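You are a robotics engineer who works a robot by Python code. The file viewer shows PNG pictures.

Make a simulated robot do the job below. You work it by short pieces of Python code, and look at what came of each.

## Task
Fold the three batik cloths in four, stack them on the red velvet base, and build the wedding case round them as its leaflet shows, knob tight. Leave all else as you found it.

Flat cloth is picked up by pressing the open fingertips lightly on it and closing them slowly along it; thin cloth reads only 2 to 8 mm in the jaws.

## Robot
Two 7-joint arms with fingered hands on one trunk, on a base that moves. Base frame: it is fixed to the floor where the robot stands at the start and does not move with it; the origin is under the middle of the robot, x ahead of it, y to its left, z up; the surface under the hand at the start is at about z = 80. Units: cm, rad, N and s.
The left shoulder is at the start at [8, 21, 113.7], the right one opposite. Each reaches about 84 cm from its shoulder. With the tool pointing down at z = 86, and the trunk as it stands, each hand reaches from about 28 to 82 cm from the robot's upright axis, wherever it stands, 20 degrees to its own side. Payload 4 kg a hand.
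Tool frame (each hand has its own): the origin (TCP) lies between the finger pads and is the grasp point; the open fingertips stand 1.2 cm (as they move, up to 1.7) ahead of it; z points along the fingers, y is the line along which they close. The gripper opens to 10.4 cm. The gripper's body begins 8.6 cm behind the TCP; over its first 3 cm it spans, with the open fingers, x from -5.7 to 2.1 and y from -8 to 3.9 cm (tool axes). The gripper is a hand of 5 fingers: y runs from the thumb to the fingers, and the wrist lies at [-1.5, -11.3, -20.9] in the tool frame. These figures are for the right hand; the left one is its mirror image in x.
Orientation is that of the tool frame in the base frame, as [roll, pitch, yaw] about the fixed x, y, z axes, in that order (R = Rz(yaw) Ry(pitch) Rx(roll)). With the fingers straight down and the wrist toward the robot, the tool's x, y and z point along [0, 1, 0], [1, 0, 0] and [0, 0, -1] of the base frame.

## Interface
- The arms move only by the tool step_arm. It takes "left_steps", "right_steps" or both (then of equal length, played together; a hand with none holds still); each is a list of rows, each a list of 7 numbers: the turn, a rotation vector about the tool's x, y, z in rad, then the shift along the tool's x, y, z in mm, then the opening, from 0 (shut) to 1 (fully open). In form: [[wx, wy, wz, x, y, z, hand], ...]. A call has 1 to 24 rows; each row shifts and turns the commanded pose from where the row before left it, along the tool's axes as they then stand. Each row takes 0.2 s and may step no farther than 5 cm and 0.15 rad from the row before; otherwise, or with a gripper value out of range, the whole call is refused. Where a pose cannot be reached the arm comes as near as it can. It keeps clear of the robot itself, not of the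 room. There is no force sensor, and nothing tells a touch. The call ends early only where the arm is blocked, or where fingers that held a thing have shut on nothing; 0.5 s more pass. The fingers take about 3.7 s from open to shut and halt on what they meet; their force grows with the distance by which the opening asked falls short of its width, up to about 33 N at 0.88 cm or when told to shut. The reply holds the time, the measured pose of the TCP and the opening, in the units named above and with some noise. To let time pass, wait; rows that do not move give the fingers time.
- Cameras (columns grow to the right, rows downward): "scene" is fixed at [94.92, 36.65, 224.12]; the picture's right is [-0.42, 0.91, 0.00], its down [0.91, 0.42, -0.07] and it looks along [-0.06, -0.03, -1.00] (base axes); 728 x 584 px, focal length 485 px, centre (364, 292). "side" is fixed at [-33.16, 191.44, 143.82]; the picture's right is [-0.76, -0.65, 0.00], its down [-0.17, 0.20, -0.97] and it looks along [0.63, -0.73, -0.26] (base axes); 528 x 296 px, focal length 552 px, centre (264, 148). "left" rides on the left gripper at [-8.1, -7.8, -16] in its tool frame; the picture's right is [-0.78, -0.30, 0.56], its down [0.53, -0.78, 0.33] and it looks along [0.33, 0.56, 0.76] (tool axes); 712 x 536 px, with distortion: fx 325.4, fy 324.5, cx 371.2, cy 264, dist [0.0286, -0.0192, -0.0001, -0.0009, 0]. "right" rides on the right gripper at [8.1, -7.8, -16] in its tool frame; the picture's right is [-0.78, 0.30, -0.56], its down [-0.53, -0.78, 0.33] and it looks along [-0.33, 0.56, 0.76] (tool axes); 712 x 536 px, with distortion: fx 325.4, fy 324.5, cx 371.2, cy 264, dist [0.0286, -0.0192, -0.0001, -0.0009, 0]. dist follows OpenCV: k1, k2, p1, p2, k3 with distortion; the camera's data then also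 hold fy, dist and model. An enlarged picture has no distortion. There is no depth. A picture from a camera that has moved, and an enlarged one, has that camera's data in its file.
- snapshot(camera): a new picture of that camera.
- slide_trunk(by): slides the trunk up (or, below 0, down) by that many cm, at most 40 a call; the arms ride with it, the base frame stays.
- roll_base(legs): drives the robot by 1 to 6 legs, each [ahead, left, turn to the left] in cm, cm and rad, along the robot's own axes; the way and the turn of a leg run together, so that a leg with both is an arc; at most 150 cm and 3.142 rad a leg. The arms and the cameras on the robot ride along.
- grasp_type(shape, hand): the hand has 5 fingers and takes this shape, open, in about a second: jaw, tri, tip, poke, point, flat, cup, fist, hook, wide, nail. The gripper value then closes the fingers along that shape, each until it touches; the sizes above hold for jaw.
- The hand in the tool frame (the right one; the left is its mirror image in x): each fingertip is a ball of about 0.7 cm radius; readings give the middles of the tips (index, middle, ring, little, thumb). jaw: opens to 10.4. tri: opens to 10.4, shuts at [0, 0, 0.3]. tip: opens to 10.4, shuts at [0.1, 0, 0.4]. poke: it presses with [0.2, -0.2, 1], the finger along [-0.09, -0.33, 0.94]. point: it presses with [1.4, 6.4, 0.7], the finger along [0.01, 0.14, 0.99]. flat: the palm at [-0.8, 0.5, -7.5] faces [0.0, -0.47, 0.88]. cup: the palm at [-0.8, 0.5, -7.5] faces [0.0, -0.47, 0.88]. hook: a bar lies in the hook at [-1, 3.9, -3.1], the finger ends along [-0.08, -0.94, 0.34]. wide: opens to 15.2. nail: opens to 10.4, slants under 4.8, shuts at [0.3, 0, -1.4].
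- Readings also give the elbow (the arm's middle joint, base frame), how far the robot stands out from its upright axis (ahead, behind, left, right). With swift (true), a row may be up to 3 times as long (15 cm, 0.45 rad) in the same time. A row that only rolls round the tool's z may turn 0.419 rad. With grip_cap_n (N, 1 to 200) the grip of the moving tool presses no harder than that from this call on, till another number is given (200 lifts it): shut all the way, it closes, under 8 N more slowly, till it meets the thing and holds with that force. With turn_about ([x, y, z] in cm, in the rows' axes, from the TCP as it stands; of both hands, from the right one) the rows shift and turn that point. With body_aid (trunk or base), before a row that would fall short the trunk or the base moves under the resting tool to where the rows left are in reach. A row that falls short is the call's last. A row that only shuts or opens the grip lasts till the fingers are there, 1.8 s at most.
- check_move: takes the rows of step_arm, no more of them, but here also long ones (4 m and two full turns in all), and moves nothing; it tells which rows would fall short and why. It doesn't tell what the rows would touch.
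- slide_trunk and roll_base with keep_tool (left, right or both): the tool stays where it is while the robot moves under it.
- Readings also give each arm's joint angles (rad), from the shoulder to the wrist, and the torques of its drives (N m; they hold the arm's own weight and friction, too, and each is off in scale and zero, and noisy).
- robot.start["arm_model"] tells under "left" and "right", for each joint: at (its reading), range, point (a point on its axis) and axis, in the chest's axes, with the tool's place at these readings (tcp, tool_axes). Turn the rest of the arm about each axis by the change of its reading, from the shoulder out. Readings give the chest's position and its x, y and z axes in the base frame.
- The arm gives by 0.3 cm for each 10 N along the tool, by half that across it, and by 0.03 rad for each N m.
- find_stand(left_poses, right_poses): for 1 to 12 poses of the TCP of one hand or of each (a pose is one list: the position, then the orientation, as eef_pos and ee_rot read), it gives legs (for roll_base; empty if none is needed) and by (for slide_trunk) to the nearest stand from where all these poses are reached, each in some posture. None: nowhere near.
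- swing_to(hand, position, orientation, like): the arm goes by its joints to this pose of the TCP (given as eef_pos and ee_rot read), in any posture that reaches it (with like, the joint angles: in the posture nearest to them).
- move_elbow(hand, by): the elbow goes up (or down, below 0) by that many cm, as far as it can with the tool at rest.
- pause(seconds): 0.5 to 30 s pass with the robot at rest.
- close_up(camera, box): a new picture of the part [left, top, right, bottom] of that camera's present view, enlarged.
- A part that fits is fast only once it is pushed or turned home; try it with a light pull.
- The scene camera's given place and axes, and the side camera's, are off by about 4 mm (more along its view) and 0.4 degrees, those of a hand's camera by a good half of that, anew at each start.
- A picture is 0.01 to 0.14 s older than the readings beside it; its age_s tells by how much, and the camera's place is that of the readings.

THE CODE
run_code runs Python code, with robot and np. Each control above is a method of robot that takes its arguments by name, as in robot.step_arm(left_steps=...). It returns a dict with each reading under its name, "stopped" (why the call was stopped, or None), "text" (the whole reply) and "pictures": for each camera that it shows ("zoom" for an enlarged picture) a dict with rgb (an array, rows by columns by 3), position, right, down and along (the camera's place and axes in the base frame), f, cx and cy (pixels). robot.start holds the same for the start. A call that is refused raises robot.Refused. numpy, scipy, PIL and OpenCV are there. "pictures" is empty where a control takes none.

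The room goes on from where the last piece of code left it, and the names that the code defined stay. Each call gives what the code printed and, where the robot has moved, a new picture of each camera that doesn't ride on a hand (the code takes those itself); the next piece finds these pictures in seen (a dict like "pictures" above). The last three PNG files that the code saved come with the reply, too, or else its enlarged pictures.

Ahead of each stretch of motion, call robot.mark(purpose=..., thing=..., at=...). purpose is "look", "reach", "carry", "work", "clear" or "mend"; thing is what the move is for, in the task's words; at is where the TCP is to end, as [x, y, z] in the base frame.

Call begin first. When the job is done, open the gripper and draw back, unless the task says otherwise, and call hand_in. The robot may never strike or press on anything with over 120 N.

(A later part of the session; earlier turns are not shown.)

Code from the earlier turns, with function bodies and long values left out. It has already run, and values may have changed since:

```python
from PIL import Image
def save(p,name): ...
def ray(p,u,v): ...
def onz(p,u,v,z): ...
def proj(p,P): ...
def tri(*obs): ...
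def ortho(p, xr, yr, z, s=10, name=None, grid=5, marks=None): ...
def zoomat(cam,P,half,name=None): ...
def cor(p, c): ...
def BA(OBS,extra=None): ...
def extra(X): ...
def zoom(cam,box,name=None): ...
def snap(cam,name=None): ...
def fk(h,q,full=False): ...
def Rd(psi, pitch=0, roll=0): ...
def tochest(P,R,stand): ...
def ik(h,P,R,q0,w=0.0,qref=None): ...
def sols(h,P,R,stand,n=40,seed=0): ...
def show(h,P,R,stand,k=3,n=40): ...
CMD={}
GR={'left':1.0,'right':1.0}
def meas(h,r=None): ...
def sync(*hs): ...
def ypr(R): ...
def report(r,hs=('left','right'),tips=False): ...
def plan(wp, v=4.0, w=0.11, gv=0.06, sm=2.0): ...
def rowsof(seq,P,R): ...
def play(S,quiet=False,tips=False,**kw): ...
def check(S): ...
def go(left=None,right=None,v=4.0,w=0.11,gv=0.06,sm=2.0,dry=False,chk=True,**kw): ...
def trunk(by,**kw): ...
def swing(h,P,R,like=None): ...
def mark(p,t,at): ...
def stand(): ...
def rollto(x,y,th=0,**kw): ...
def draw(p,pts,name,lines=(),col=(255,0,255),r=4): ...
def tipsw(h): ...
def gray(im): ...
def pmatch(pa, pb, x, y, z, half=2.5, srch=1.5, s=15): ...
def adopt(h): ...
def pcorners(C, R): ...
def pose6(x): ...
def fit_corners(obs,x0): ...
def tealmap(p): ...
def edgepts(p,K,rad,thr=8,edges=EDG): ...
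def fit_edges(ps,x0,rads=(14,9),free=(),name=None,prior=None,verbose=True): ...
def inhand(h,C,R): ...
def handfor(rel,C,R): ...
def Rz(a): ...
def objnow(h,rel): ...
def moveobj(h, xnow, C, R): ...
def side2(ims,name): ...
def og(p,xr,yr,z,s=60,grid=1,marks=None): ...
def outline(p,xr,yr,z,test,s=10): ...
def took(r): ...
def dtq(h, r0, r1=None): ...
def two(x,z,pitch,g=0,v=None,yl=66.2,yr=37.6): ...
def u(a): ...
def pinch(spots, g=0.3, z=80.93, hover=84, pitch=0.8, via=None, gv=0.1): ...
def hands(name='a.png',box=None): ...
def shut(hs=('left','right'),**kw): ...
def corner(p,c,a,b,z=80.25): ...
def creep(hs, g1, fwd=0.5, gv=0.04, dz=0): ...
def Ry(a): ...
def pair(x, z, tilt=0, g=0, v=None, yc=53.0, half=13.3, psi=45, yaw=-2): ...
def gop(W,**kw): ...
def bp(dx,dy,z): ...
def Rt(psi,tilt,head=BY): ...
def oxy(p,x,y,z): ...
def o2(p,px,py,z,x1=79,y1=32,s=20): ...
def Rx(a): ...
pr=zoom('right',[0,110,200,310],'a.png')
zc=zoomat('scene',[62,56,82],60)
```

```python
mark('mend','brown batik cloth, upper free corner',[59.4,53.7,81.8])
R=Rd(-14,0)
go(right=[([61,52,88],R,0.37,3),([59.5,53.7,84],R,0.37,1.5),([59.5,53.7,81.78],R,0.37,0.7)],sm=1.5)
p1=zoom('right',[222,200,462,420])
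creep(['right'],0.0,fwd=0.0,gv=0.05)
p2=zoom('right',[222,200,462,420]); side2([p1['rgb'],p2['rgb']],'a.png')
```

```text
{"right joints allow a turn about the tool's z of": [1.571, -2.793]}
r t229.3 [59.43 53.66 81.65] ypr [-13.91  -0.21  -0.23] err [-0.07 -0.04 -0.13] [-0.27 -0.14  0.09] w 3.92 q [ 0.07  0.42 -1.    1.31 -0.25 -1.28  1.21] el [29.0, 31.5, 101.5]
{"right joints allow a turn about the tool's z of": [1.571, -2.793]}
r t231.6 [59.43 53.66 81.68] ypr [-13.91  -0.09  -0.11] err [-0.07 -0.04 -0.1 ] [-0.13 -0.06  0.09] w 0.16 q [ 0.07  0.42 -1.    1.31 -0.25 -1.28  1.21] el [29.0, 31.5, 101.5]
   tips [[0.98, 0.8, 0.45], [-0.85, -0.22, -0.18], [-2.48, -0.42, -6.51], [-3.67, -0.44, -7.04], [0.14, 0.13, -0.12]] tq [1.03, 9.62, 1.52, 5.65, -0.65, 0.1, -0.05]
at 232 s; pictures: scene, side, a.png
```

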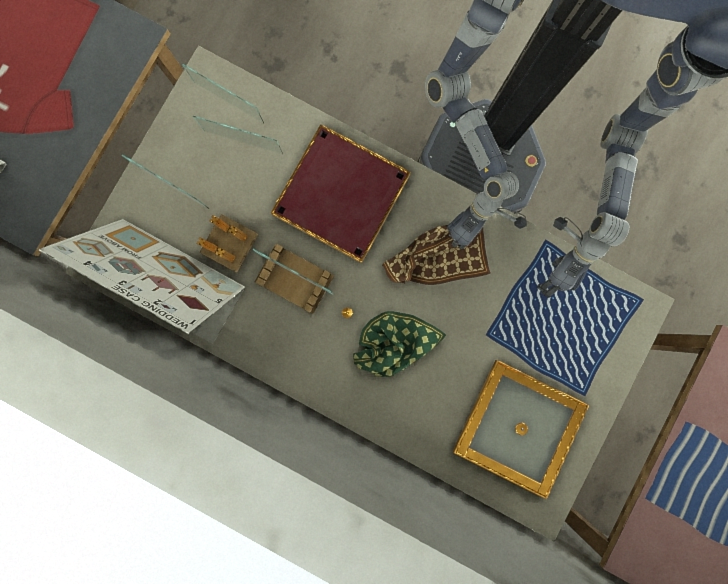

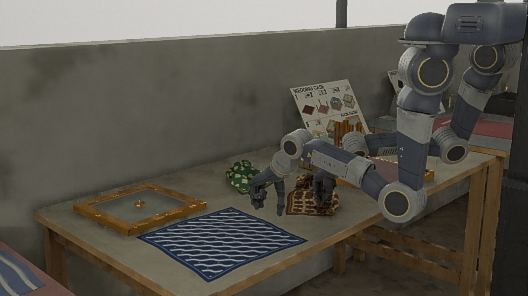

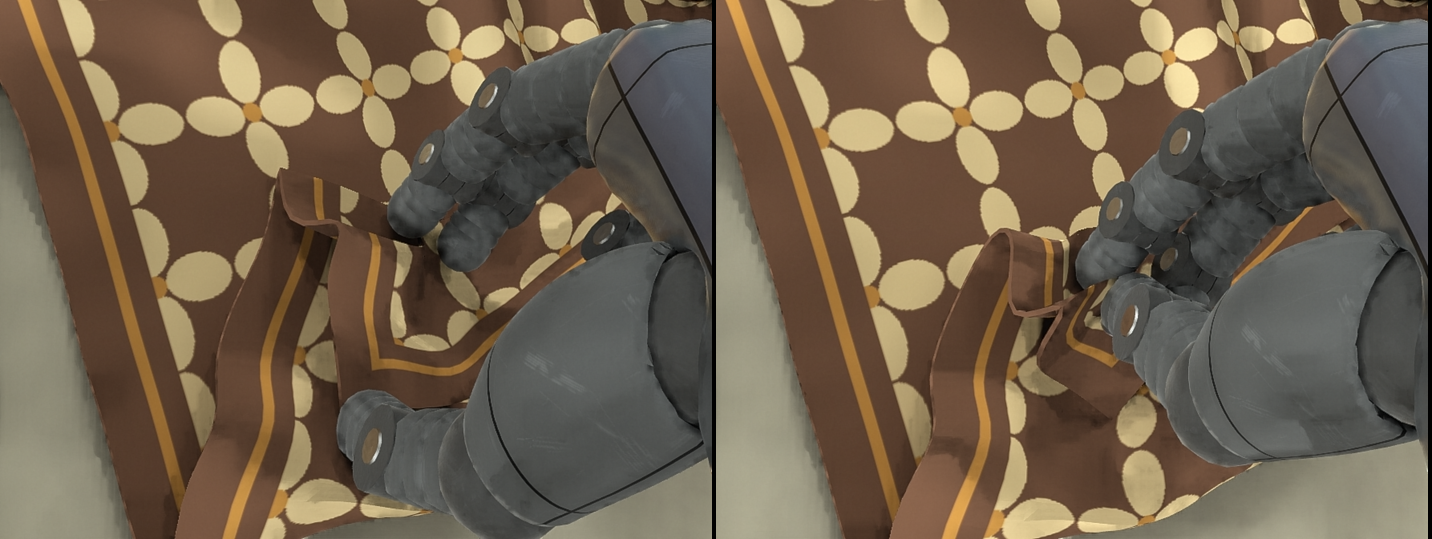

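```python
go(right=[([59,53.3,86],None,0,1.2),([56,45,90],Rd(15,0),0,2)],left=[([61,76,88],Rd(-40),0.5),([64.3,64,86],Rd(-95,4),0.45,2.5)],sm=2,tips=True)
zc=zoomat('scene',[62,56,82],75,'b.png'); pl,pr=hands('a.png')
```

```text
{"left joints allow a turn about the tool's z of": [2.618, -3.665], "right joints allow a turn about the tool's z of": [1.92, -3.142], 'stopped in row 7 (right hand)': 'the held thing left the tool; the commanded pose is now the measured one'}
STOPPED stopped in row 7 (right hand): the held thing left the tool; the commanded pose is now the measured one
l t233.3 [60.92 76.44 87.86] ypr [-35.    -0.02   0.11] err [-3.38 12.44  1.86] [ 3.82  1.65 59.98] w 5.28 q [ 0.72  0.33 -0.62  1.53  0.6  -1.29 -0.7 ] el [23.5, 82.2, 100.3]
   tips [[-0.95, 3.38, 0.37], [0.9, 3.31, 0.34], [2.5, -0.67, -5.53], [3.57, -0.8, -6.24], [-0.02, -3.45, 0.31]] tq [0.83, 6.8, 0.69, 5.53, 0.71, 0.78, -0.17]
r t233.3 [59.09 53.3  85.29] ypr [-14.03  -0.09  -0.11] err [ 3.09  8.3  -4.71] [ -0.12  -0.09 -29.03] w 0.0 q [ 0.11  0.43 -1.01  1.43 -0.23 -1.39  1.16] el [29.3, 31.1, 101.6]
   tips [[0.84, 0.0, 0.1], [-0.95, -0.58, -0.43], [-2.48, -0.32, -6.61], [-3.76, -0.48, -7.09], [0.11, 1.04, -0.39]] tq [0.97, 10.56, 1.81, 5.42, -0.76, 0.29, -0.05]
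time: 233.3
left_eef_pos: [60.92, 76.44, 87.86]
left_ee_rot: [-3.142, -0.002, 0.96]
left_gripper_width: 5.28
left_shape: tri
left_fingertips: [[-0.95, 3.38, 0.37], [0.9, 3.31, 0.34], [2.5, -0.67, -5.53], [3.57, -0.8, -6.24], [-0.02, -3.45, 0.31]]
left_joint angles: [0.723, 0.325, -0.62, 1.531, 0.599, -1.29, -0.702]
left_joint torques: [0.83, 6.8, 0.69, 5.53, 0.71, 0.78, -0.17]
left_elbow: [23.5, 82.2, 100.3]
right_eef_pos: [59.09, 53.3, 85.29]
right_ee_rot: [3.14, 0.002, 1.326]
right_gripper_width: 0.0
right_shape: tri
right_fingertips: [[0.84, 0.0, 0.1], [-0.95, -0.58, -0.43], [-2.48, -0.32, -6.61], [-3.76, -0.48, -7.09], [0.11, 1.04, -0.39]]
right_joint angles: [0.106, 0.435, -1.012, 1.429, -0.225, -1.389, 1.161]
right_joint torques: [0.97, 10.56, 1.81, 5.42, -0.76, 0.29, -0.05]
right_elbow: [29.3, 31.1, 101.6]
left joints allow a turn about the tool's z of: [2.618, -3.665]
right joints allow a turn about the tool's z of: [1.92, -3.142]
trunk travel left (down, up): [-66.8, 17.2]
robot x, y, heading: [9.95, 55.01, -0.013]
stands out: [57.0, 27.0, 34.0, 31.0]
chest position: [10.33, 55.21, 129.29]
chest axes: [[1.0, -0.0072, -0.0025], [0.0072, 1.0, -0.0006], [0.0025, 0.0006, 1.0]]
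stopped in row 7 (right hand): the held thing left the tool; the commanded pose is now the measured one
Traceback (most recent call last):
  File "code95", line 2, in <module>
    go(right=[([59,53.3,86],None,0,1.2),([56,45,90],Rd(15,0),0,2)],left=[([61,76,88],Rd(-40),0.5),([64.3,64,86],Rd(-95,4),0.45,2.5)],sm=2,tips=True)
    ~~^^^^^^^^^^^^^^^^^^^^^^^^^^^^^^^^^^^^^^^^^^^^^^^^^^^^^^^^^^^^^^^^^^^^^^^^^^^^^^^^^^^^^^^^^^^^^^^^^^^^^^^^^^^^^^^^^^^^^^^^^^^^^^^^^^^^^^^^^^^^^^
  File "code14", line 71, in go
    return play(S,**kw)
  File "code14", line 56, in play
    if r['stopped']: report(r,hs,True); print(r['text']); sync(*hs); raise RuntimeError('stopped')
                                                                     ^^^^^^^^^^^^^^^^^^^^^^^^^^^^^
RuntimeError: stopped
at 233 s; pictures: scene, side
```

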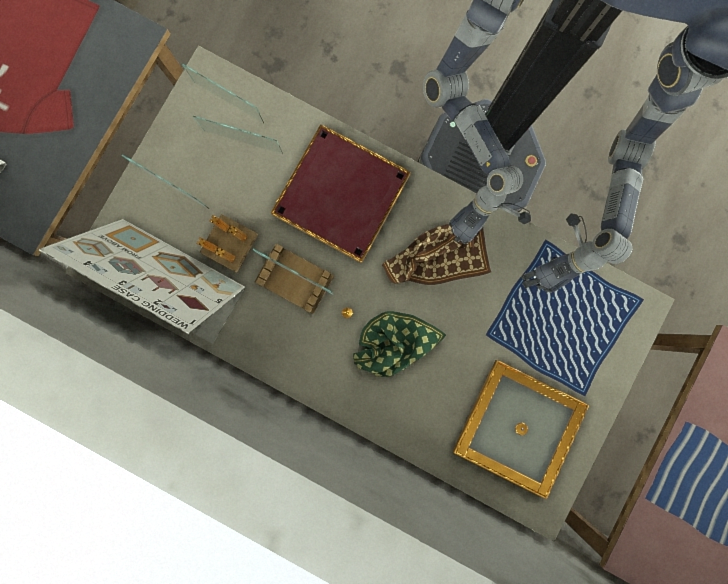

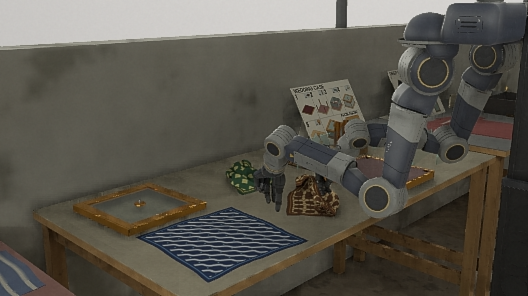

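```python
GR['left']=0.5; GR['right']=0
pr=zoom('right',[200,200,500,480],'a.png'); zs=zoomat('side',[59,55,84],44,'b.png'); zc=zoomat('scene',[62,56,82],60,'c.png')
```

```text
at 233 s; pictures: a.png, b.png, c.png
```

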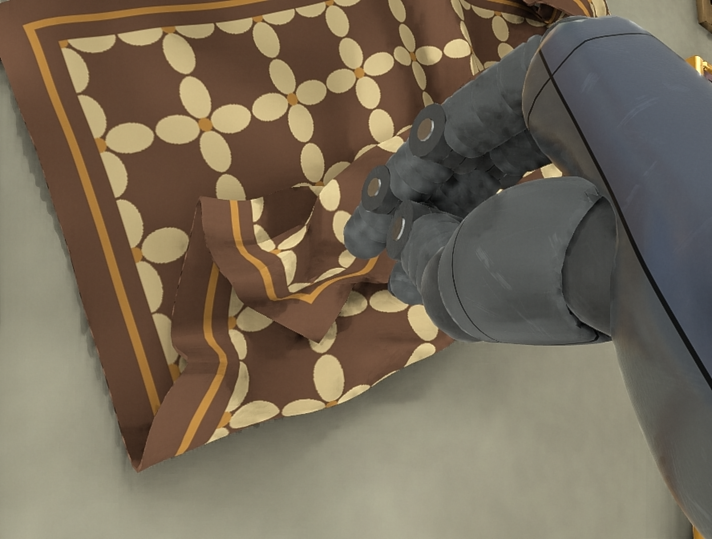

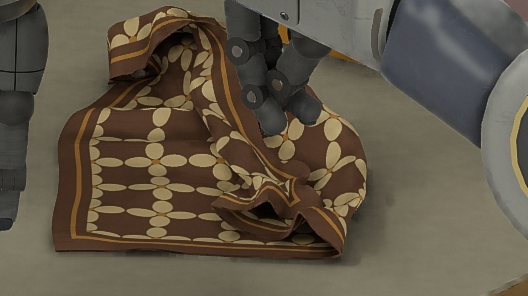

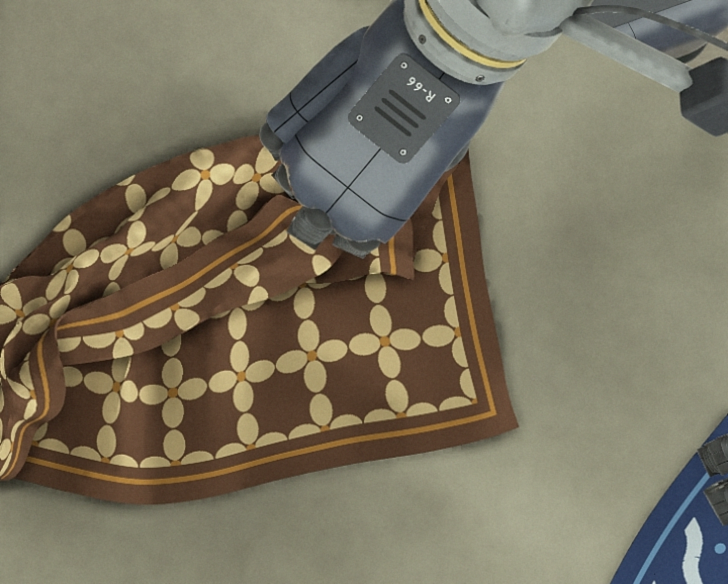

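```python
c,a=corner(zc,(519,428),(480,235),(330,468)); print(c,a)
def cspot(c,a,g=0.48,ins=1.5):
    sp=g*10.4+1.5; return c+u(a)*(ins+sp/2)
s=cspot(c,a); R=Rd(a,4.0)
mark('mend','brown batik cloth, clear corner',[s[0],s[1],81.2])
go(right=[([56,42,91],Rd(15,0),0.3,3),([55,36,93],Rd(25),0.48),(None,None,None),(None,None,None)],
   left=[([62.5,71,87],Rd(-65,2),0.48),([s[0],s[1],84],R,0.48,2.5),([s[0],s[1],82.2],R,0.48,1.0),([s[0],s[1],81.15],R,0.48,0.45)],sm=1.5); print(tipsw('left')[[0,1,4]])
p1=zoom('left',[280,200,520,420])
creep(['left'],0.2,fwd=0.8,dz=-0.08)
p2=zoom('left',[280,200,520,420]); side2([p1['rgb'],p2['rgb']],'a.png')
```

```text
[64.43 66.04 80.25] -98.77991283193377
{"left joints allow a turn about the tool's z of": [0.349, -3.491], "right joints allow a turn about the tool's z of": [1.571, -3.316]}
l t237.0 [63.75 61.26 81.45] ypr [-98.59  -3.87   0.  ] err [ 0.05 -0.09  0.3 ] [ 0.13 -0.02  0.19] w 5.08 q [ 0.17  0.81 -0.67  0.6   1.21 -1.34 -1.7 ] el [38.3, 80.6, 107.4]
r t237.0 [54.92 35.99 93.03] ypr [24.88  0.09 -0.11] err [-0.08 -0.01  0.03] [-0.14  0.03 -0.12] w 4.88 q [ 0.98  0.17 -0.92  1.91  0.41 -1.42 -0.41] el [18.7, 29.9, 99.5]
[[62.38 58.14 81.22]
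 [64.14 57.84 81.33]
 [64.18 64.5  80.93]]
{"left joints allow a turn about the tool's z of": [0.349, -3.491]}
l t239.6 [63.52 60.16 81.18] ypr [-98.7   -3.99  -0.11] err [-0.   -0.03  0.11] [0.03 0.11 0.07] w 1.12 q [ 0.15  0.8  -0.66  0.6   1.21 -1.33 -1.68] el [38.2, 80.2, 107.3]
   tips [[-0.86, 1.11, 0.32], [0.76, 1.12, 0.33], [2.51, -0.65, -5.78], [3.64, -0.86, -6.4], [-0.08, -0.95, 0.17]] tq [0.73, 11.41, 0.82, 4.22, 0.55, -0.13, -0.16]
at 240 s; pictures: scene, side, a.png
```

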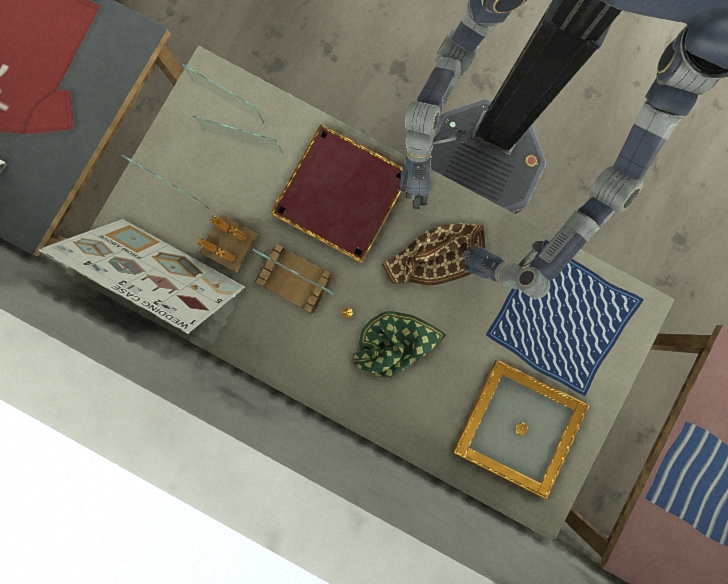

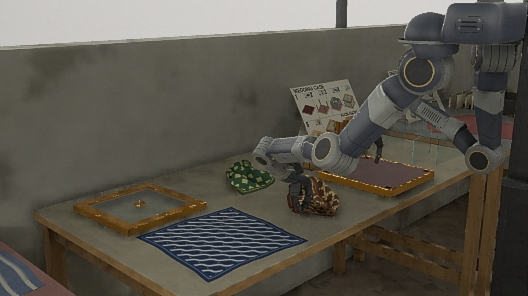

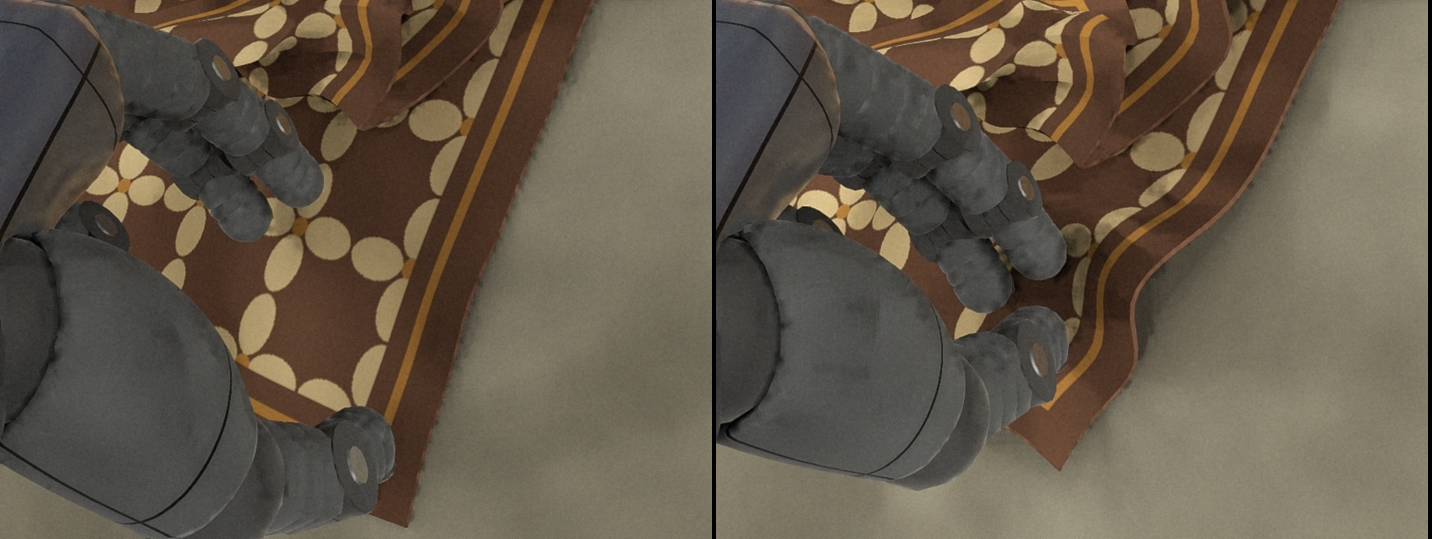

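```python
GR['left']=0.12
creep(['left'],0.62,fwd=1.0,gv=0.045,dz=0.1)
P,R=CMD['left']
go(left=[([P[0],P[1],80.92],Rd(a,1.2),0.62,0.3)],sm=1,chk=False); print(tipsw('left')[[0,1,4]])
p1=zoom('left',[280,200,520,420])
creep(['left'],0.46,fwd=0.02,gv=0.04)
p2=zoom('left',[280,200,520,420]); side2([p1['rgb'],p2['rgb']],'a.png')
```

```text
{"left joints allow a turn about the tool's z of": [0.349, -3.665]}
l t242.6 [63.93 62.73 81.42] ypr [-98.72  -3.53   0.11] err [ 0.01 -0.03  0.25] [ 0.45 -0.18  0.07] w 6.6 q [ 0.19  0.81 -0.66  0.59  1.2  -1.36 -1.72] el [38.2, 81.1, 107.5]
   tips [[-0.91, 3.83, 0.39], [0.88, 3.8, 0.39], [2.48, -0.66, -5.52], [3.61, -0.82, -6.21], [-0.04, -4.44, 0.33]] tq [0.95, 9.9, 0.33, 2.74, 0.26, 0.12, -0.2]
{"left joints allow a turn about the tool's z of": [0.349, -3.491], 'stopped in row 2 (left hand)': 'the held thing left the tool; the commanded pose is now the measured one'}
STOPPED stopped in row 2 (left hand): the held thing left the tool; the commanded pose is now the measured one
l t243.9 [63.98 62.77 81.33] ypr [-98.59  -1.92  -0.11] err [0.06 0.01 0.41] [-0.7   0.22  0.19] w 6.88 q [ 0.19  0.81 -0.67  0.62  1.18 -1.36 -1.69] el [38.2, 81.1, 107.4]
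   tips [[-0.91, 3.94, 0.33], [0.8, 3.98, 0.34], [2.48, -0.66, -5.52], [3.75, -0.84, -6.2], [-0.05, -4.74, 0.15]] tq [0.4, 11.6, 1.44, 5.1, 0.87, -0.04, -0.12]
time: 243.9
left_eef_pos: [63.98, 62.77, 81.33]
left_ee_rot: [3.108, 0.002, -0.15]
left_gripper_width: 6.88
left_shape: tri
left_fingertips: [[-0.91, 3.94, 0.33], [0.8, 3.98, 0.34], [2.48, -0.66, -5.52], [3.75, -0.84, -6.2], [-0.05, -4.74, 0.15]]
left_joint angles: [0.192, 0.808, -0.672, 0.616, 1.178, -1.356, -1.691]
left_joint torques: [0.4, 11.6, 1.44, 5.1, 0.87, -0.04, -0.12]
left_elbow: [38.2, 81.1, 107.4]
right_eef_pos: [55.01, 36.0, 93.01]
right_ee_rot: [-3.14, 0.002, 2.005]
right_gripper_width: 4.88
right_shape: tri
right_fingertips: [[0.87, 3.08, 0.36], [-0.88, 3.17, 0.44], [-2.41, -0.72, -5.47], [-3.72, -0.83, -6.18], [-0.04, -3.28, 0.33]]
right_joint angles: [0.976, 0.175, -0.916, 1.908, 0.415, -1.417, -0.407]
right_joint torques: [1.4, 5.46, 0.69, 6.04, 0.26, 0.61, -0.05]
right_elbow: [18.7, 29.9, 99.5]
left joints allow a turn about the tool's z of: [0.349, -3.491]
trunk travel left (down, up): [-66.8, 17.2]
robot x, y, heading: [9.95, 55.01, -0.013]
stands out: [61.0, 27.0, 33.0, 30.0]
chest position: [10.36, 55.12, 129.27]
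chest axes: [[1.0, -0.0071, -0.0027], [0.0071, 1.0, 0.0], [0.0027, -0.0001, 1.0]]
stopped in row 2 (left hand): the held thing left the tool; the commanded pose is now the measured one
Traceback (most recent call last):
  File "code98", line 5, in <module>
    go(left=[([P[0],P[1],80.92],Rd(a,1.2),0.62,0.3)],sm=1,chk=False); print(tipsw('left')[[0,1,4]])
    ~~^^^^^^^^^^^^^^^^^^^^^^^^^^^^^^^^^^^^^^^^^^^^^^^^^^^^^^^^^^^^^^
  File "code14", line 71, in go
    return play(S,**kw)
  File "code14", line 56, in play
    if r['stopped']: report(r,hs,True); print(r['text']); sync(*hs); raise RuntimeError('stopped')
                                                                     ^^^^^^^^^^^^^^^^^^^^^^^^^^^^^
RuntimeError: stopped
at 244 s; pictures: scene, side
```

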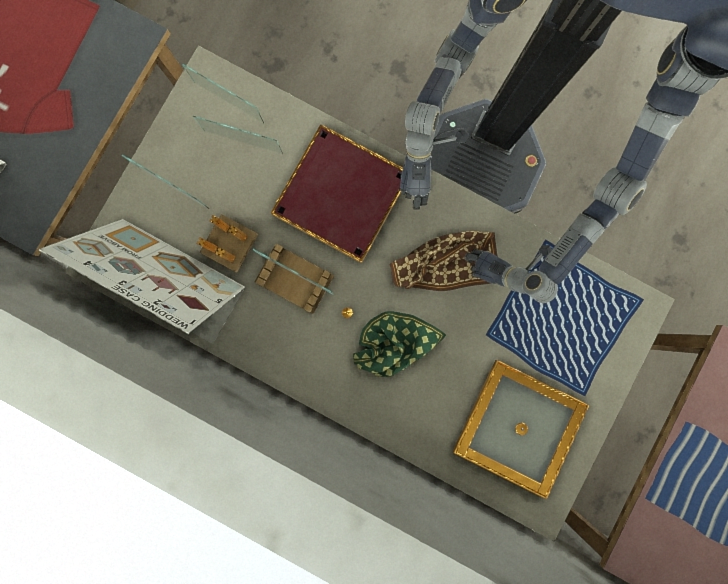

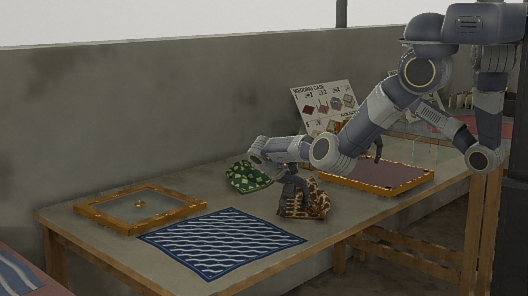

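```python
import re
def play(S,quiet=False,tips=False,resume=False,**kw):
    hs=list(S); N=len(S[hs[0]]); a=0
    while a<N:
        nc=int(np.ceil((N-a)/24)); b=a+int(round((N-a)/nc))
        r=took(robot.step_arm(**{h+'_steps':rowsof(S[h][a:b],*CMD[h]) for h in hs},**kw))
        if r['stopped']:
            m=re.search(r'row (\d+)',r['stopped']); k=a+int(m.group(1)) if m else b
            print('STOPPED',r['stopped']); sync(*hs)
            for h in hs: GR[h]=S[h][k-1][2]
            if resume and 'left the tool' in r['stopped']:
                a=k if k<N else N
                continue
            report(r,hs,True); raise RuntimeError('stopped')
        for h in hs: CMD[h]=S[h][b-1][:2]; GR[h]=S[h][b-1][2]
        a=b
    if not quiet: report(r,hs,tips)
    return r
def report(r,hs=('left','right'),tips=False):
    for h in hs:
        P,R=meas(h,r); c=CMD[h]
        print(h[0],'t%.0f'%r['time'],P,'ypr',ypr(R),'err',P-c[0],'w',r[h+'_gripper_width'],'q',np.round(r[h+'_joint angles'],1))
        if tips: t=r[h+'_fingertips']; print('   tips',t[0],t[1],t[4])
def creep(hs,g1,fwd=0.02,gv=0.04,dz=0):
    wp={}
    for h in hs:
        P,R=CMD[h]; d=R[:,1].copy(); d[2]=0; d/=np.linalg.norm(d)
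        wp[h]=[(P+d*fwd*(GR[h]-g1)*10.4/2+[0,0,dz],None,g1)]
    go(**wp,gv=gv,sm=0,tips=True,chk=False,resume=True)
pl=zoom('left',[240,160,560,460],'b.png'); t=tipsw('left'); print(t[[0,1,4]])
side2([og(pl,(56,70),(55,72),80.25,s=35,marks=t[[0,1,4]])],'a.png')
```

```text
[[62.49 59.   81.13]
 [64.17 58.71 81.12]
 [64.64 67.46 81.02]]
at 244 s; pictures: b.png, a.png
```

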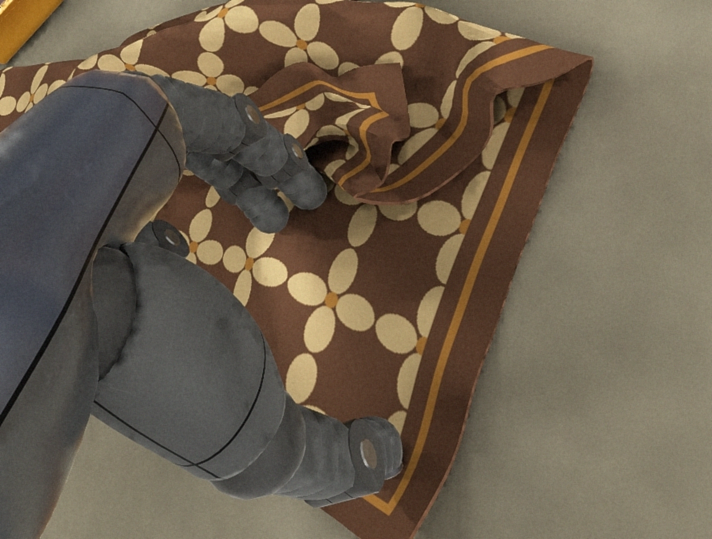

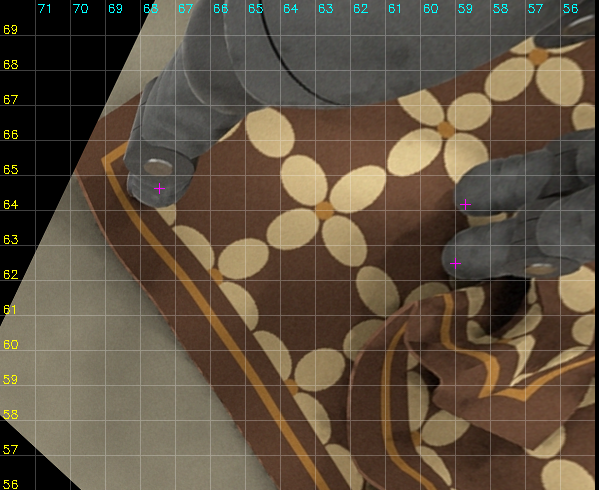

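```python
c=np.array([65.15,70.45,0]); s=cspot(c,a,0.62,1.4); R=Rd(a,1.2); P=CMD['left'][0]
go(left=[(P+[0,0,1.0],R,0.62,0.8),([s[0],s[1],82.2],R,0.62,1.0),([s[0],s[1],80.95],R,0.62,0.45)],sm=1,chk=False,resume=True); print(tipsw('left')[[0,1,4]])
p1=zoom('left',[260,180,540,440])
creep(['left'],0.42)
p2=zoom('left',[260,180,540,440]); side2([p1['rgb'],p2['rgb']],'a.png')
```

```text
l t246 [64.33 65.05 81.27] ypr [-98.6   -1.12   0.29] err [ 0.   -0.09  0.32] w 6.4 q [ 0.2  0.8 -0.7  0.6  1.2 -1.4 -1.7]
[[62.84 61.28 81.01]
 [64.53 60.99 81.01]
 [64.82 69.07 80.81]]
STOPPED stopped in row 3 (left hand): the held thing left the tool; the commanded pose is now the measured one
l t253 [64.38 65.07 81.28] ypr [-98.71  -1.01   0.17] err [ 0.05 -0.05  0.33] w 5.16 q [ 0.2  0.8 -0.7  0.6  1.2 -1.4 -1.7]
   tips [-0.96, 3.31, 0.38] [0.88, 3.31, 0.45] [-0.04, -3.27, 0.29]
at 254 s; pictures: scene, side, a.png
```

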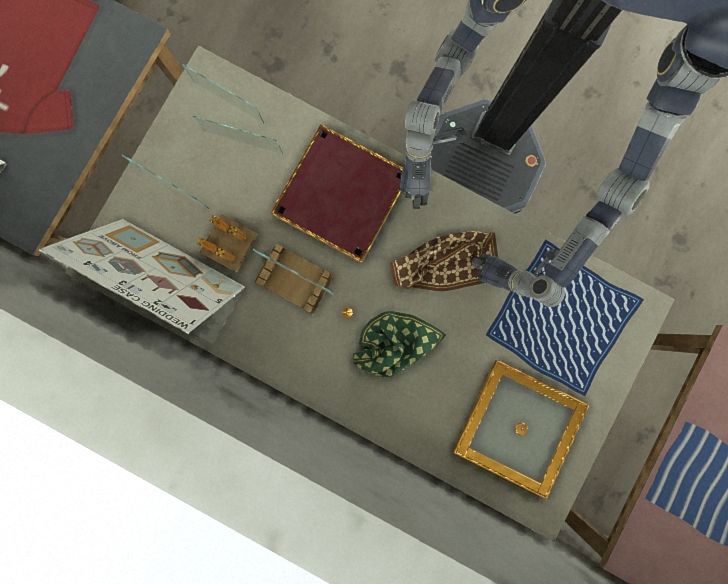

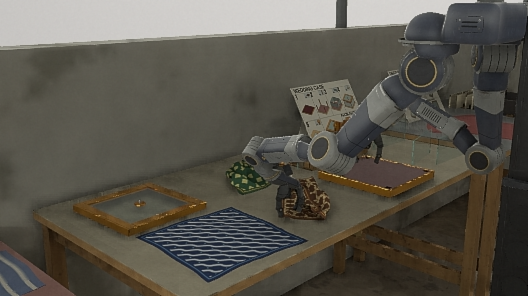

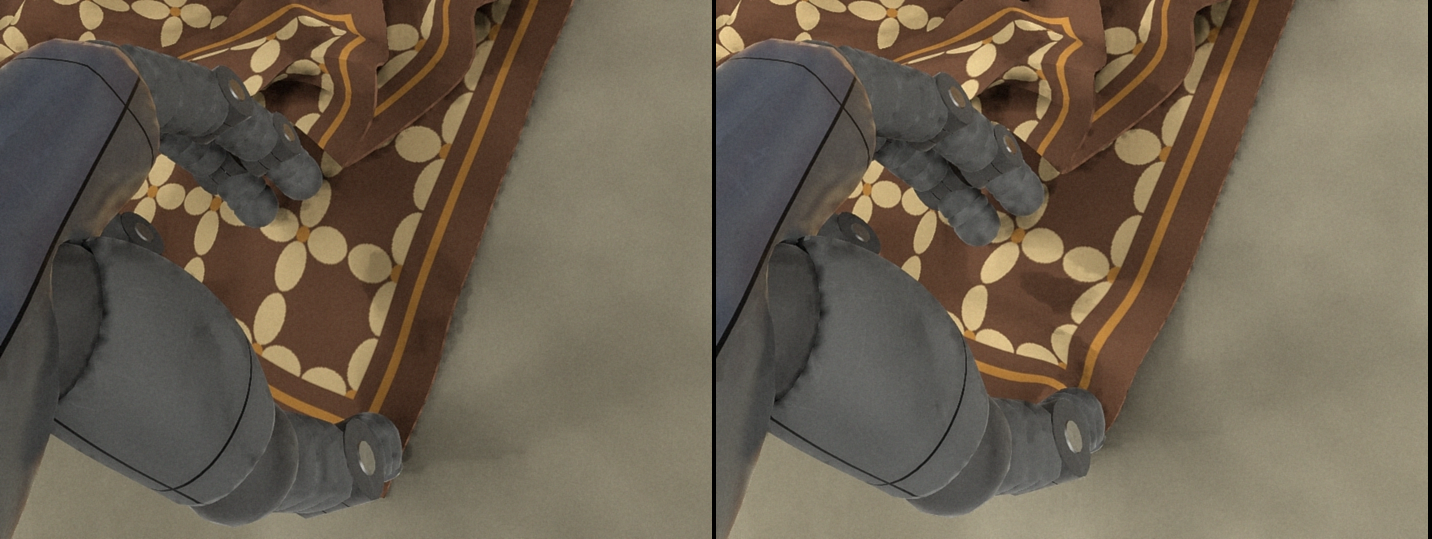

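```python
creep(['left'],0.1,fwd=0.5,gv=0.04)
p1=zoom('left',[260,180,540,440])
shut(['left'])
p2=zoom('left',[260,180,540,440]); side2([p1['rgb'],p2['rgb']],'a.png')
```

```text
l t258 [64.23 64.33 81.2 ] ypr [-98.59  -1.58   0.  ] err [0.03 0.03 0.25] w 0.44 q [ 0.2  0.8 -0.7  0.6  1.2 -1.4 -1.7]
   tips [-0.93, 0.69, 0.42] [0.94, 0.21, 0.13] [-0.35, 0.05, -0.17]
l t259 [64.2  64.3  81.21] ypr [-98.59  -1.58   0.  ] err [0.   0.   0.26] w 0.0 q [ 0.2  0.8 -0.7  0.6  1.2 -1.4 -1.7]
   tips [-0.96, 0.53, 0.36] [0.88, 0.07, 0.08] [-0.32, 0.0, -0.14]
at 259 s; pictures: scene, side, a.png
```

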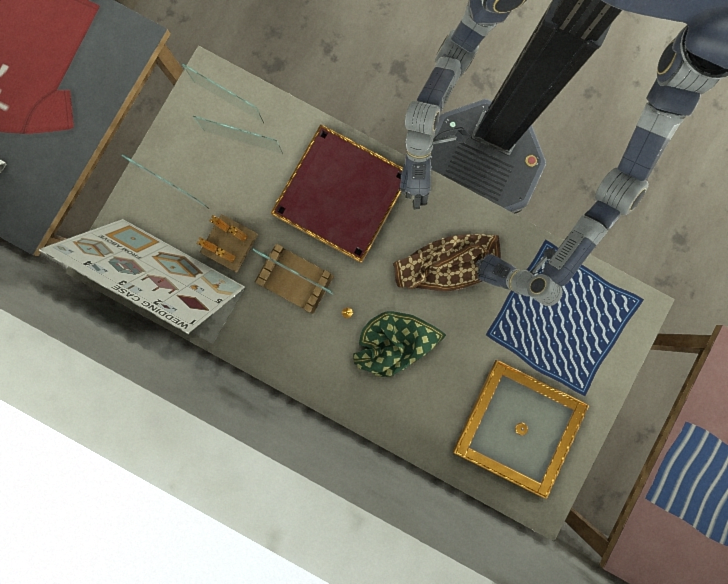

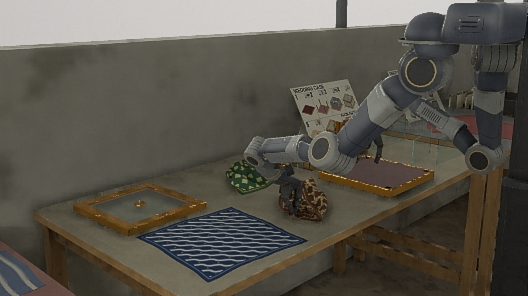

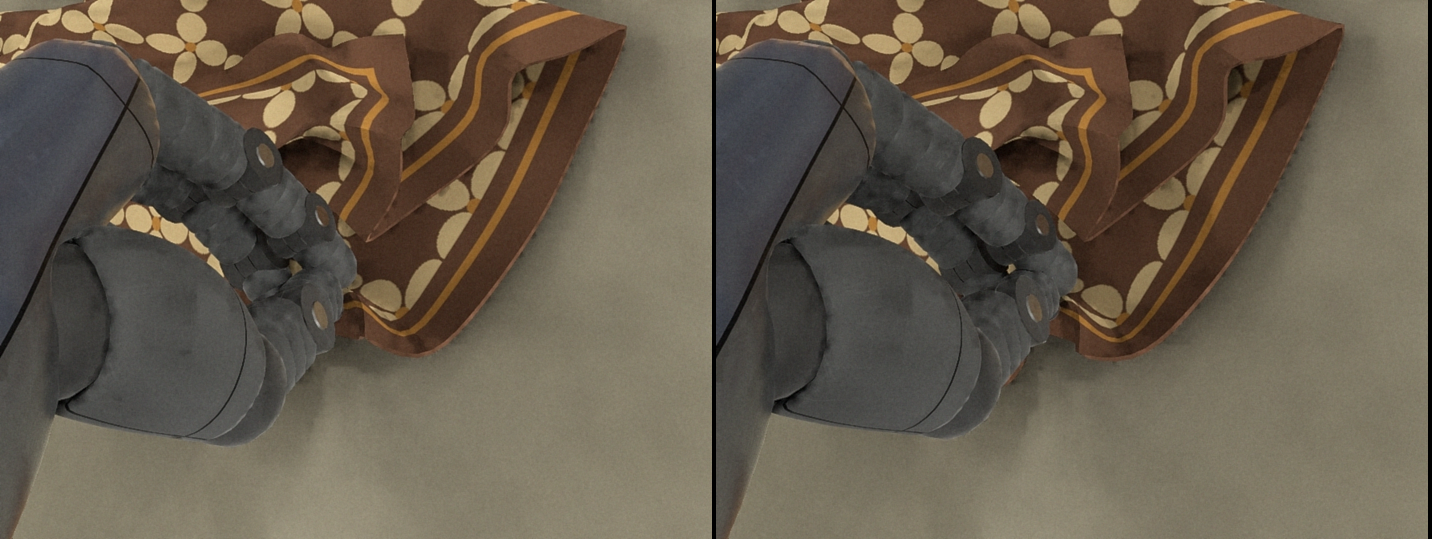

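```python
go(left=[(CMD['left'][0]+[0,0,4.5],None,0,1.0)],sm=1,tips=True,chk=False,resume=True)
p1=zoom('left',[260,180,540,440],'a.png'); zs=zoomat('side',[62,62,84],44,'b.png')
```

```text
l t260 [64.2  64.38 85.37] ypr [-98.71  -1.41  -0.11] err [ 0.    0.08 -0.08] w 0.0 q [ 0.3  0.8 -0.7  0.8  1.1 -1.5 -1.6]
   tips [-0.87, 0.39, 0.36] [0.9, 0.04, 0.14] [-0.32, 0.0, -0.14]
at 260 s; pictures: scene, side, a.png, b.png
```

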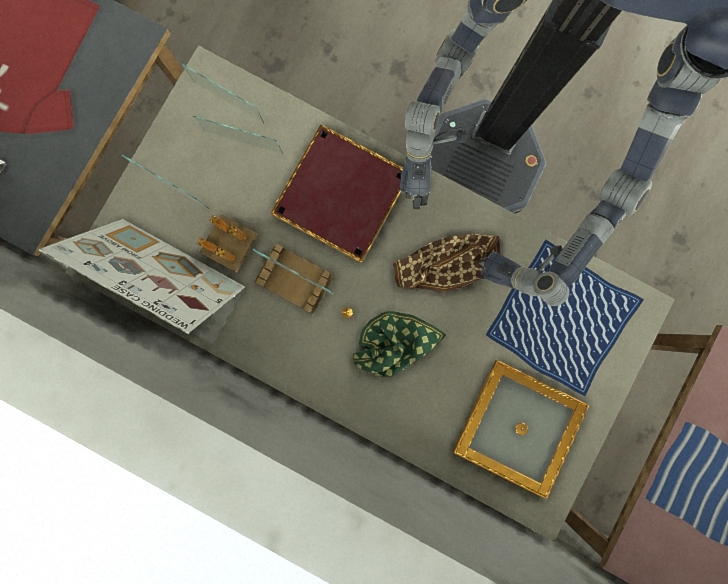

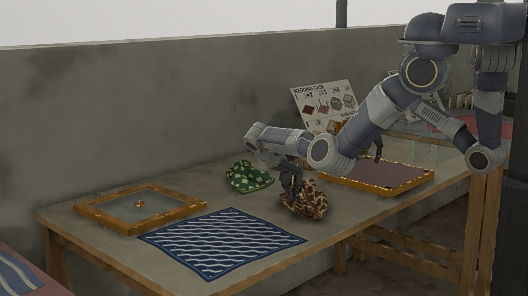

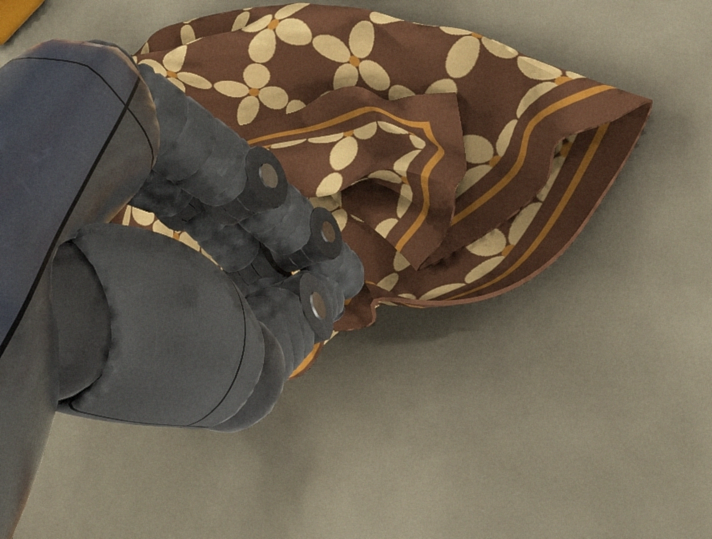

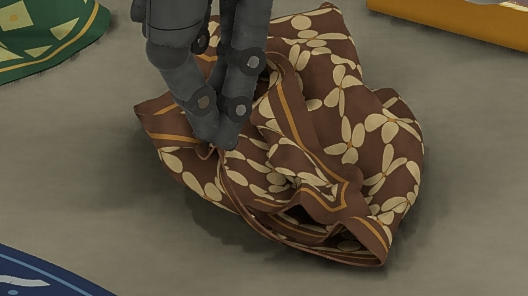

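```python
mark('mend','brown batik cloth, opened out',[73,52,128])
go(left=[([64,60,104],Rd(-75,8),0,2.2),([70,54,122],Rd(-52,35),0,2.5),([73,51,128],Rd(-48,45),0,1.5)],sm=3,tips=True)
zs=zoomat('side',[72,52,104],110,'a.png'); zc=zoomat('scene',[72,52,100],70,'b.png'); pr=snap('right','c.png')
```

```text
STOPPED stopped in row 12 (left hand): the held thing left the tool; the commanded pose is now the measured one
l t263 [ 64.96  59.05 107.11] ypr [-71.28 -12.92   0.82] err [0. 0. 0.] w 0.0 q [ 0.3  0.8 -0.5  1.4  1.1 -1.5 -0.7]
   tips [-0.75, 0.07, 0.38] [1.06, -0.99, -0.4] [0.0, 0.67, -0.31]
Traceback (most recent call last):
  File "code103", line 3, in <module>
    go(left=[([64,60,104],Rd(-75,8),0,2.2),([70,54,122],Rd(-52,35),0,2.5),([73,51,128],Rd(-48,45),0,1.5)],sm=3,tips=True)
    ~~^^^^^^^^^^^^^^^^^^^^^^^^^^^^^^^^^^^^^^^^^^^^^^^^^^^^^^^^^^^^^^^^^^^^^^^^^^^^^^^^^^^^^^^^^^^^^^^^^^^^^^^^^^^^^^^^^^^
  File "code14", line 71, in go
    return play(S,**kw)
  File "code99", line 15, in play
    report(r,hs,True); raise RuntimeError('stopped')
                       ^^^^^^^^^^^^^^^^^^^^^^^^^^^^^
RuntimeError: stopped
at 263 s; pictures: scene, side
```

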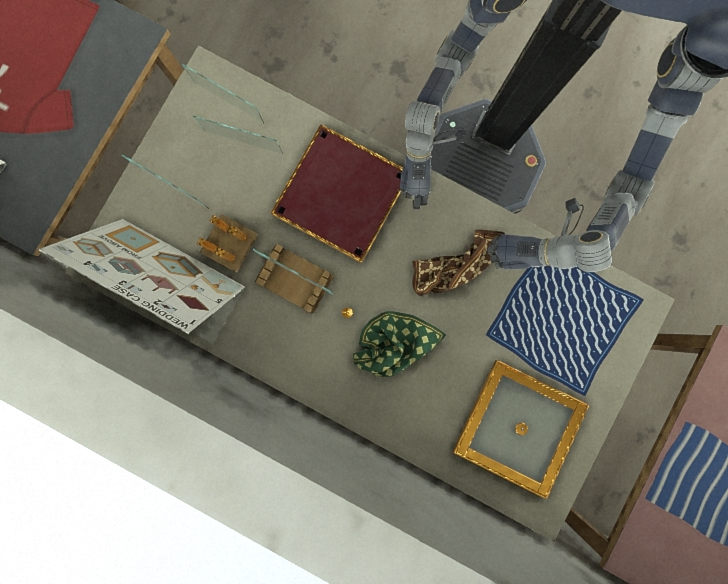

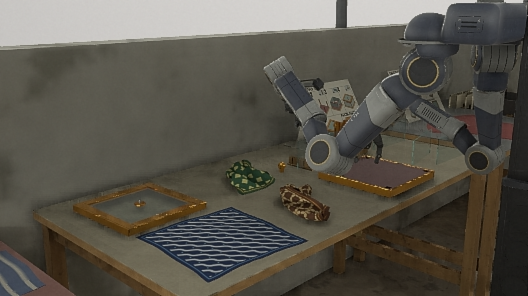

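```python
zc=zoomat('scene',[65,53,82],60,'a.png'); zs=zoomat('side',[64,54,82],50,'b.png'); pl,pr=hands('c.png')
```

```text
at 263 s; pictures: a.png, b.png, c.png
```

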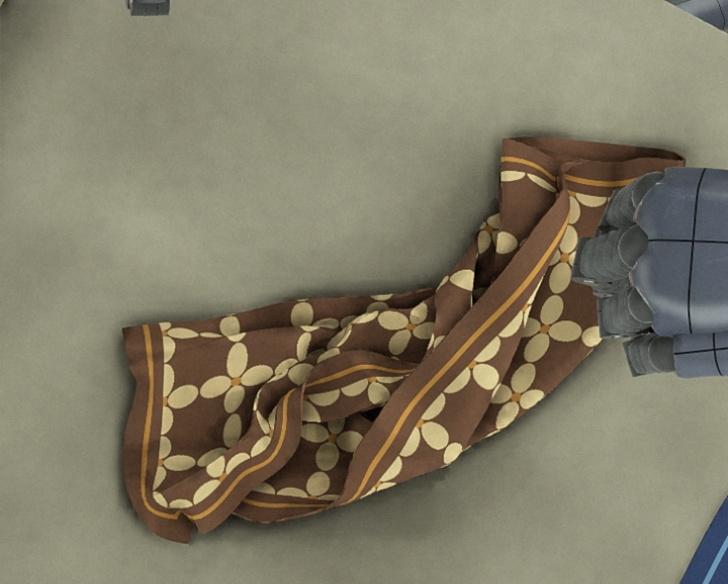

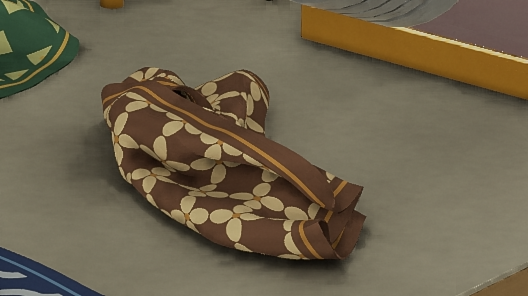

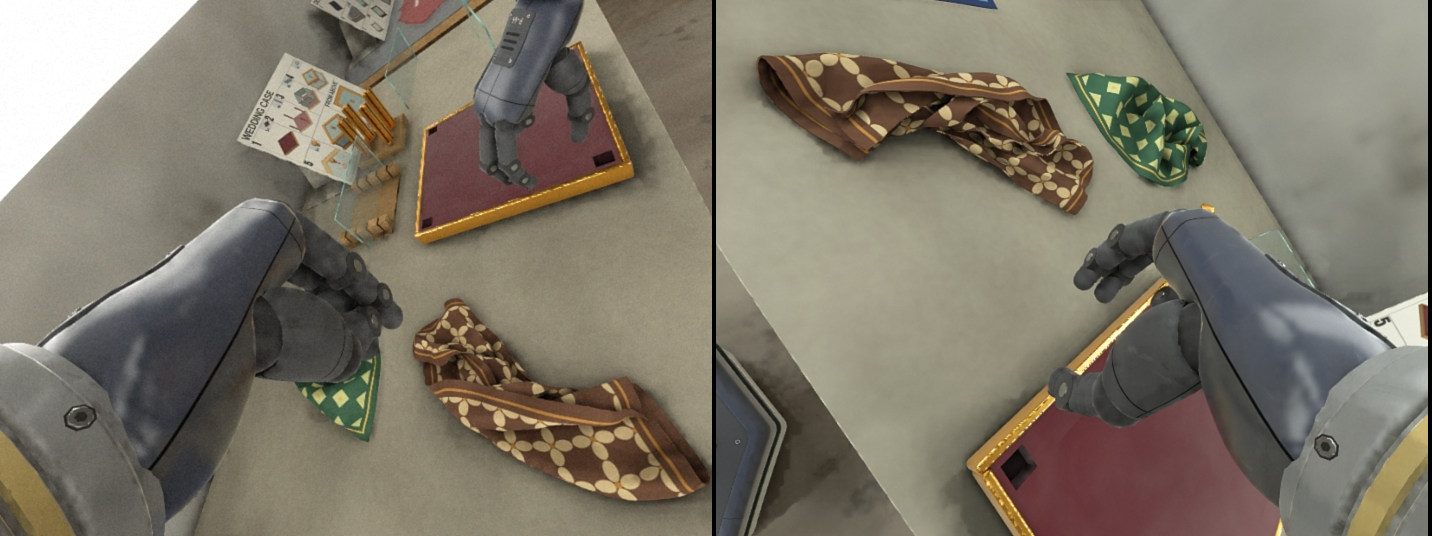

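```python
A1=zoom('right',[30,30,210,166]); A2=zoom('left',[570,360,712,510]); A3=zoomat('side',[55,61,82],30); A4=zoomat('scene',[56,61,82],26)
Image.fromarray(np.vstack([np.hstack([A1['rgb'][:536,:712],A2['rgb'][:536,:712]]),np.hstack([np.pad(A3['rgb'],((0,288),(0,168),(0,0))),A4['rgb']])[:,:1424]])).save('a.png')
B1=zoom('right',[280,100,400,220]); B2=zoom('left',[400,285,510,400]); B4=zoomat('scene',[72,47,82],26)
side2([B1['rgb'],B2['rgb'],B4['rgb']],'b.png')
```

```text
at 263 s; pictures: a.png
```

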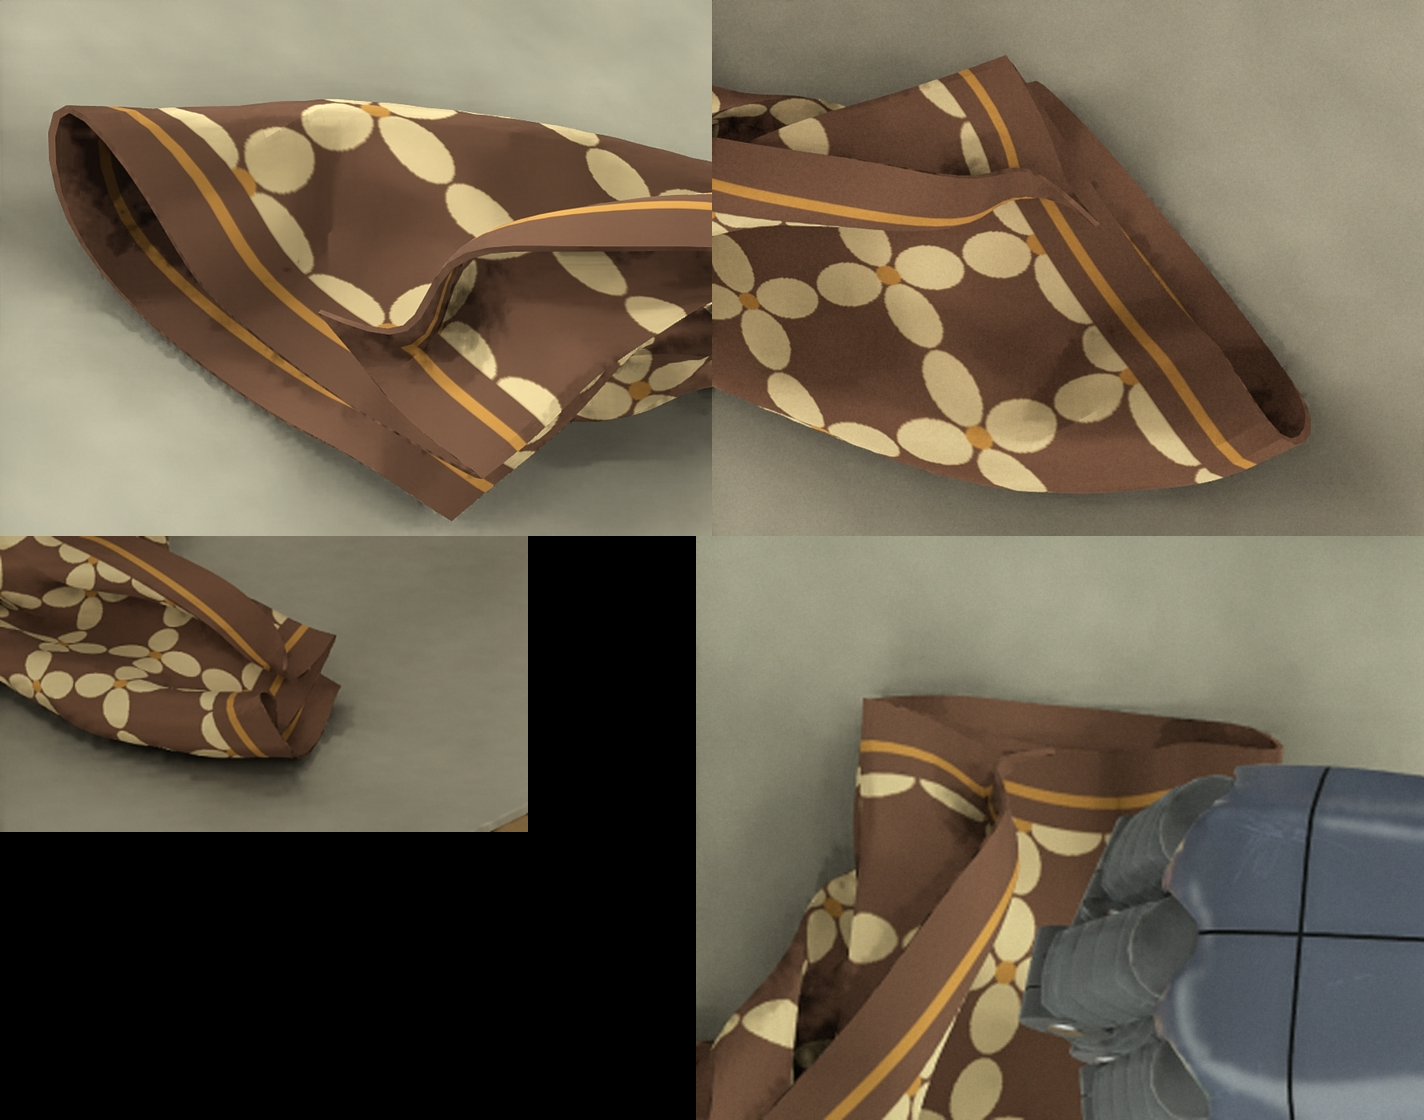

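```python
save(B1,'a.png'); save(B2,'b.png'); save(B4,'c.png')
print('tip',tri((A1,320,313),(A2,1097-712,222),(A4,1055-696,750-536)))
for a_,b_ in [((386,325),(1036-712,245)),((244,181),(1128-712,377)),((374,110),(978-712,438))]: print(tri((A1,*a_),(A2,*b_)))
print('band',tri((A1,470,240),(A2,955-712,215)))
```

```text
tip (array([54.62, 60.13, 82.15]), [0.24, 0.19, 0.07])
(array([56.09, 60.47, 80.96]), [0.21, 0.21])
(array([55.11, 63.39, 81.91]), [0.21, 0.21])
(array([58.39, 64.79, 81.94]), [0.21, 0.21])
band (array([57.46, 60.16, 83.57]), [0.3, 0.3])
at 263 s; pictures: a.png, b.png, c.png
```

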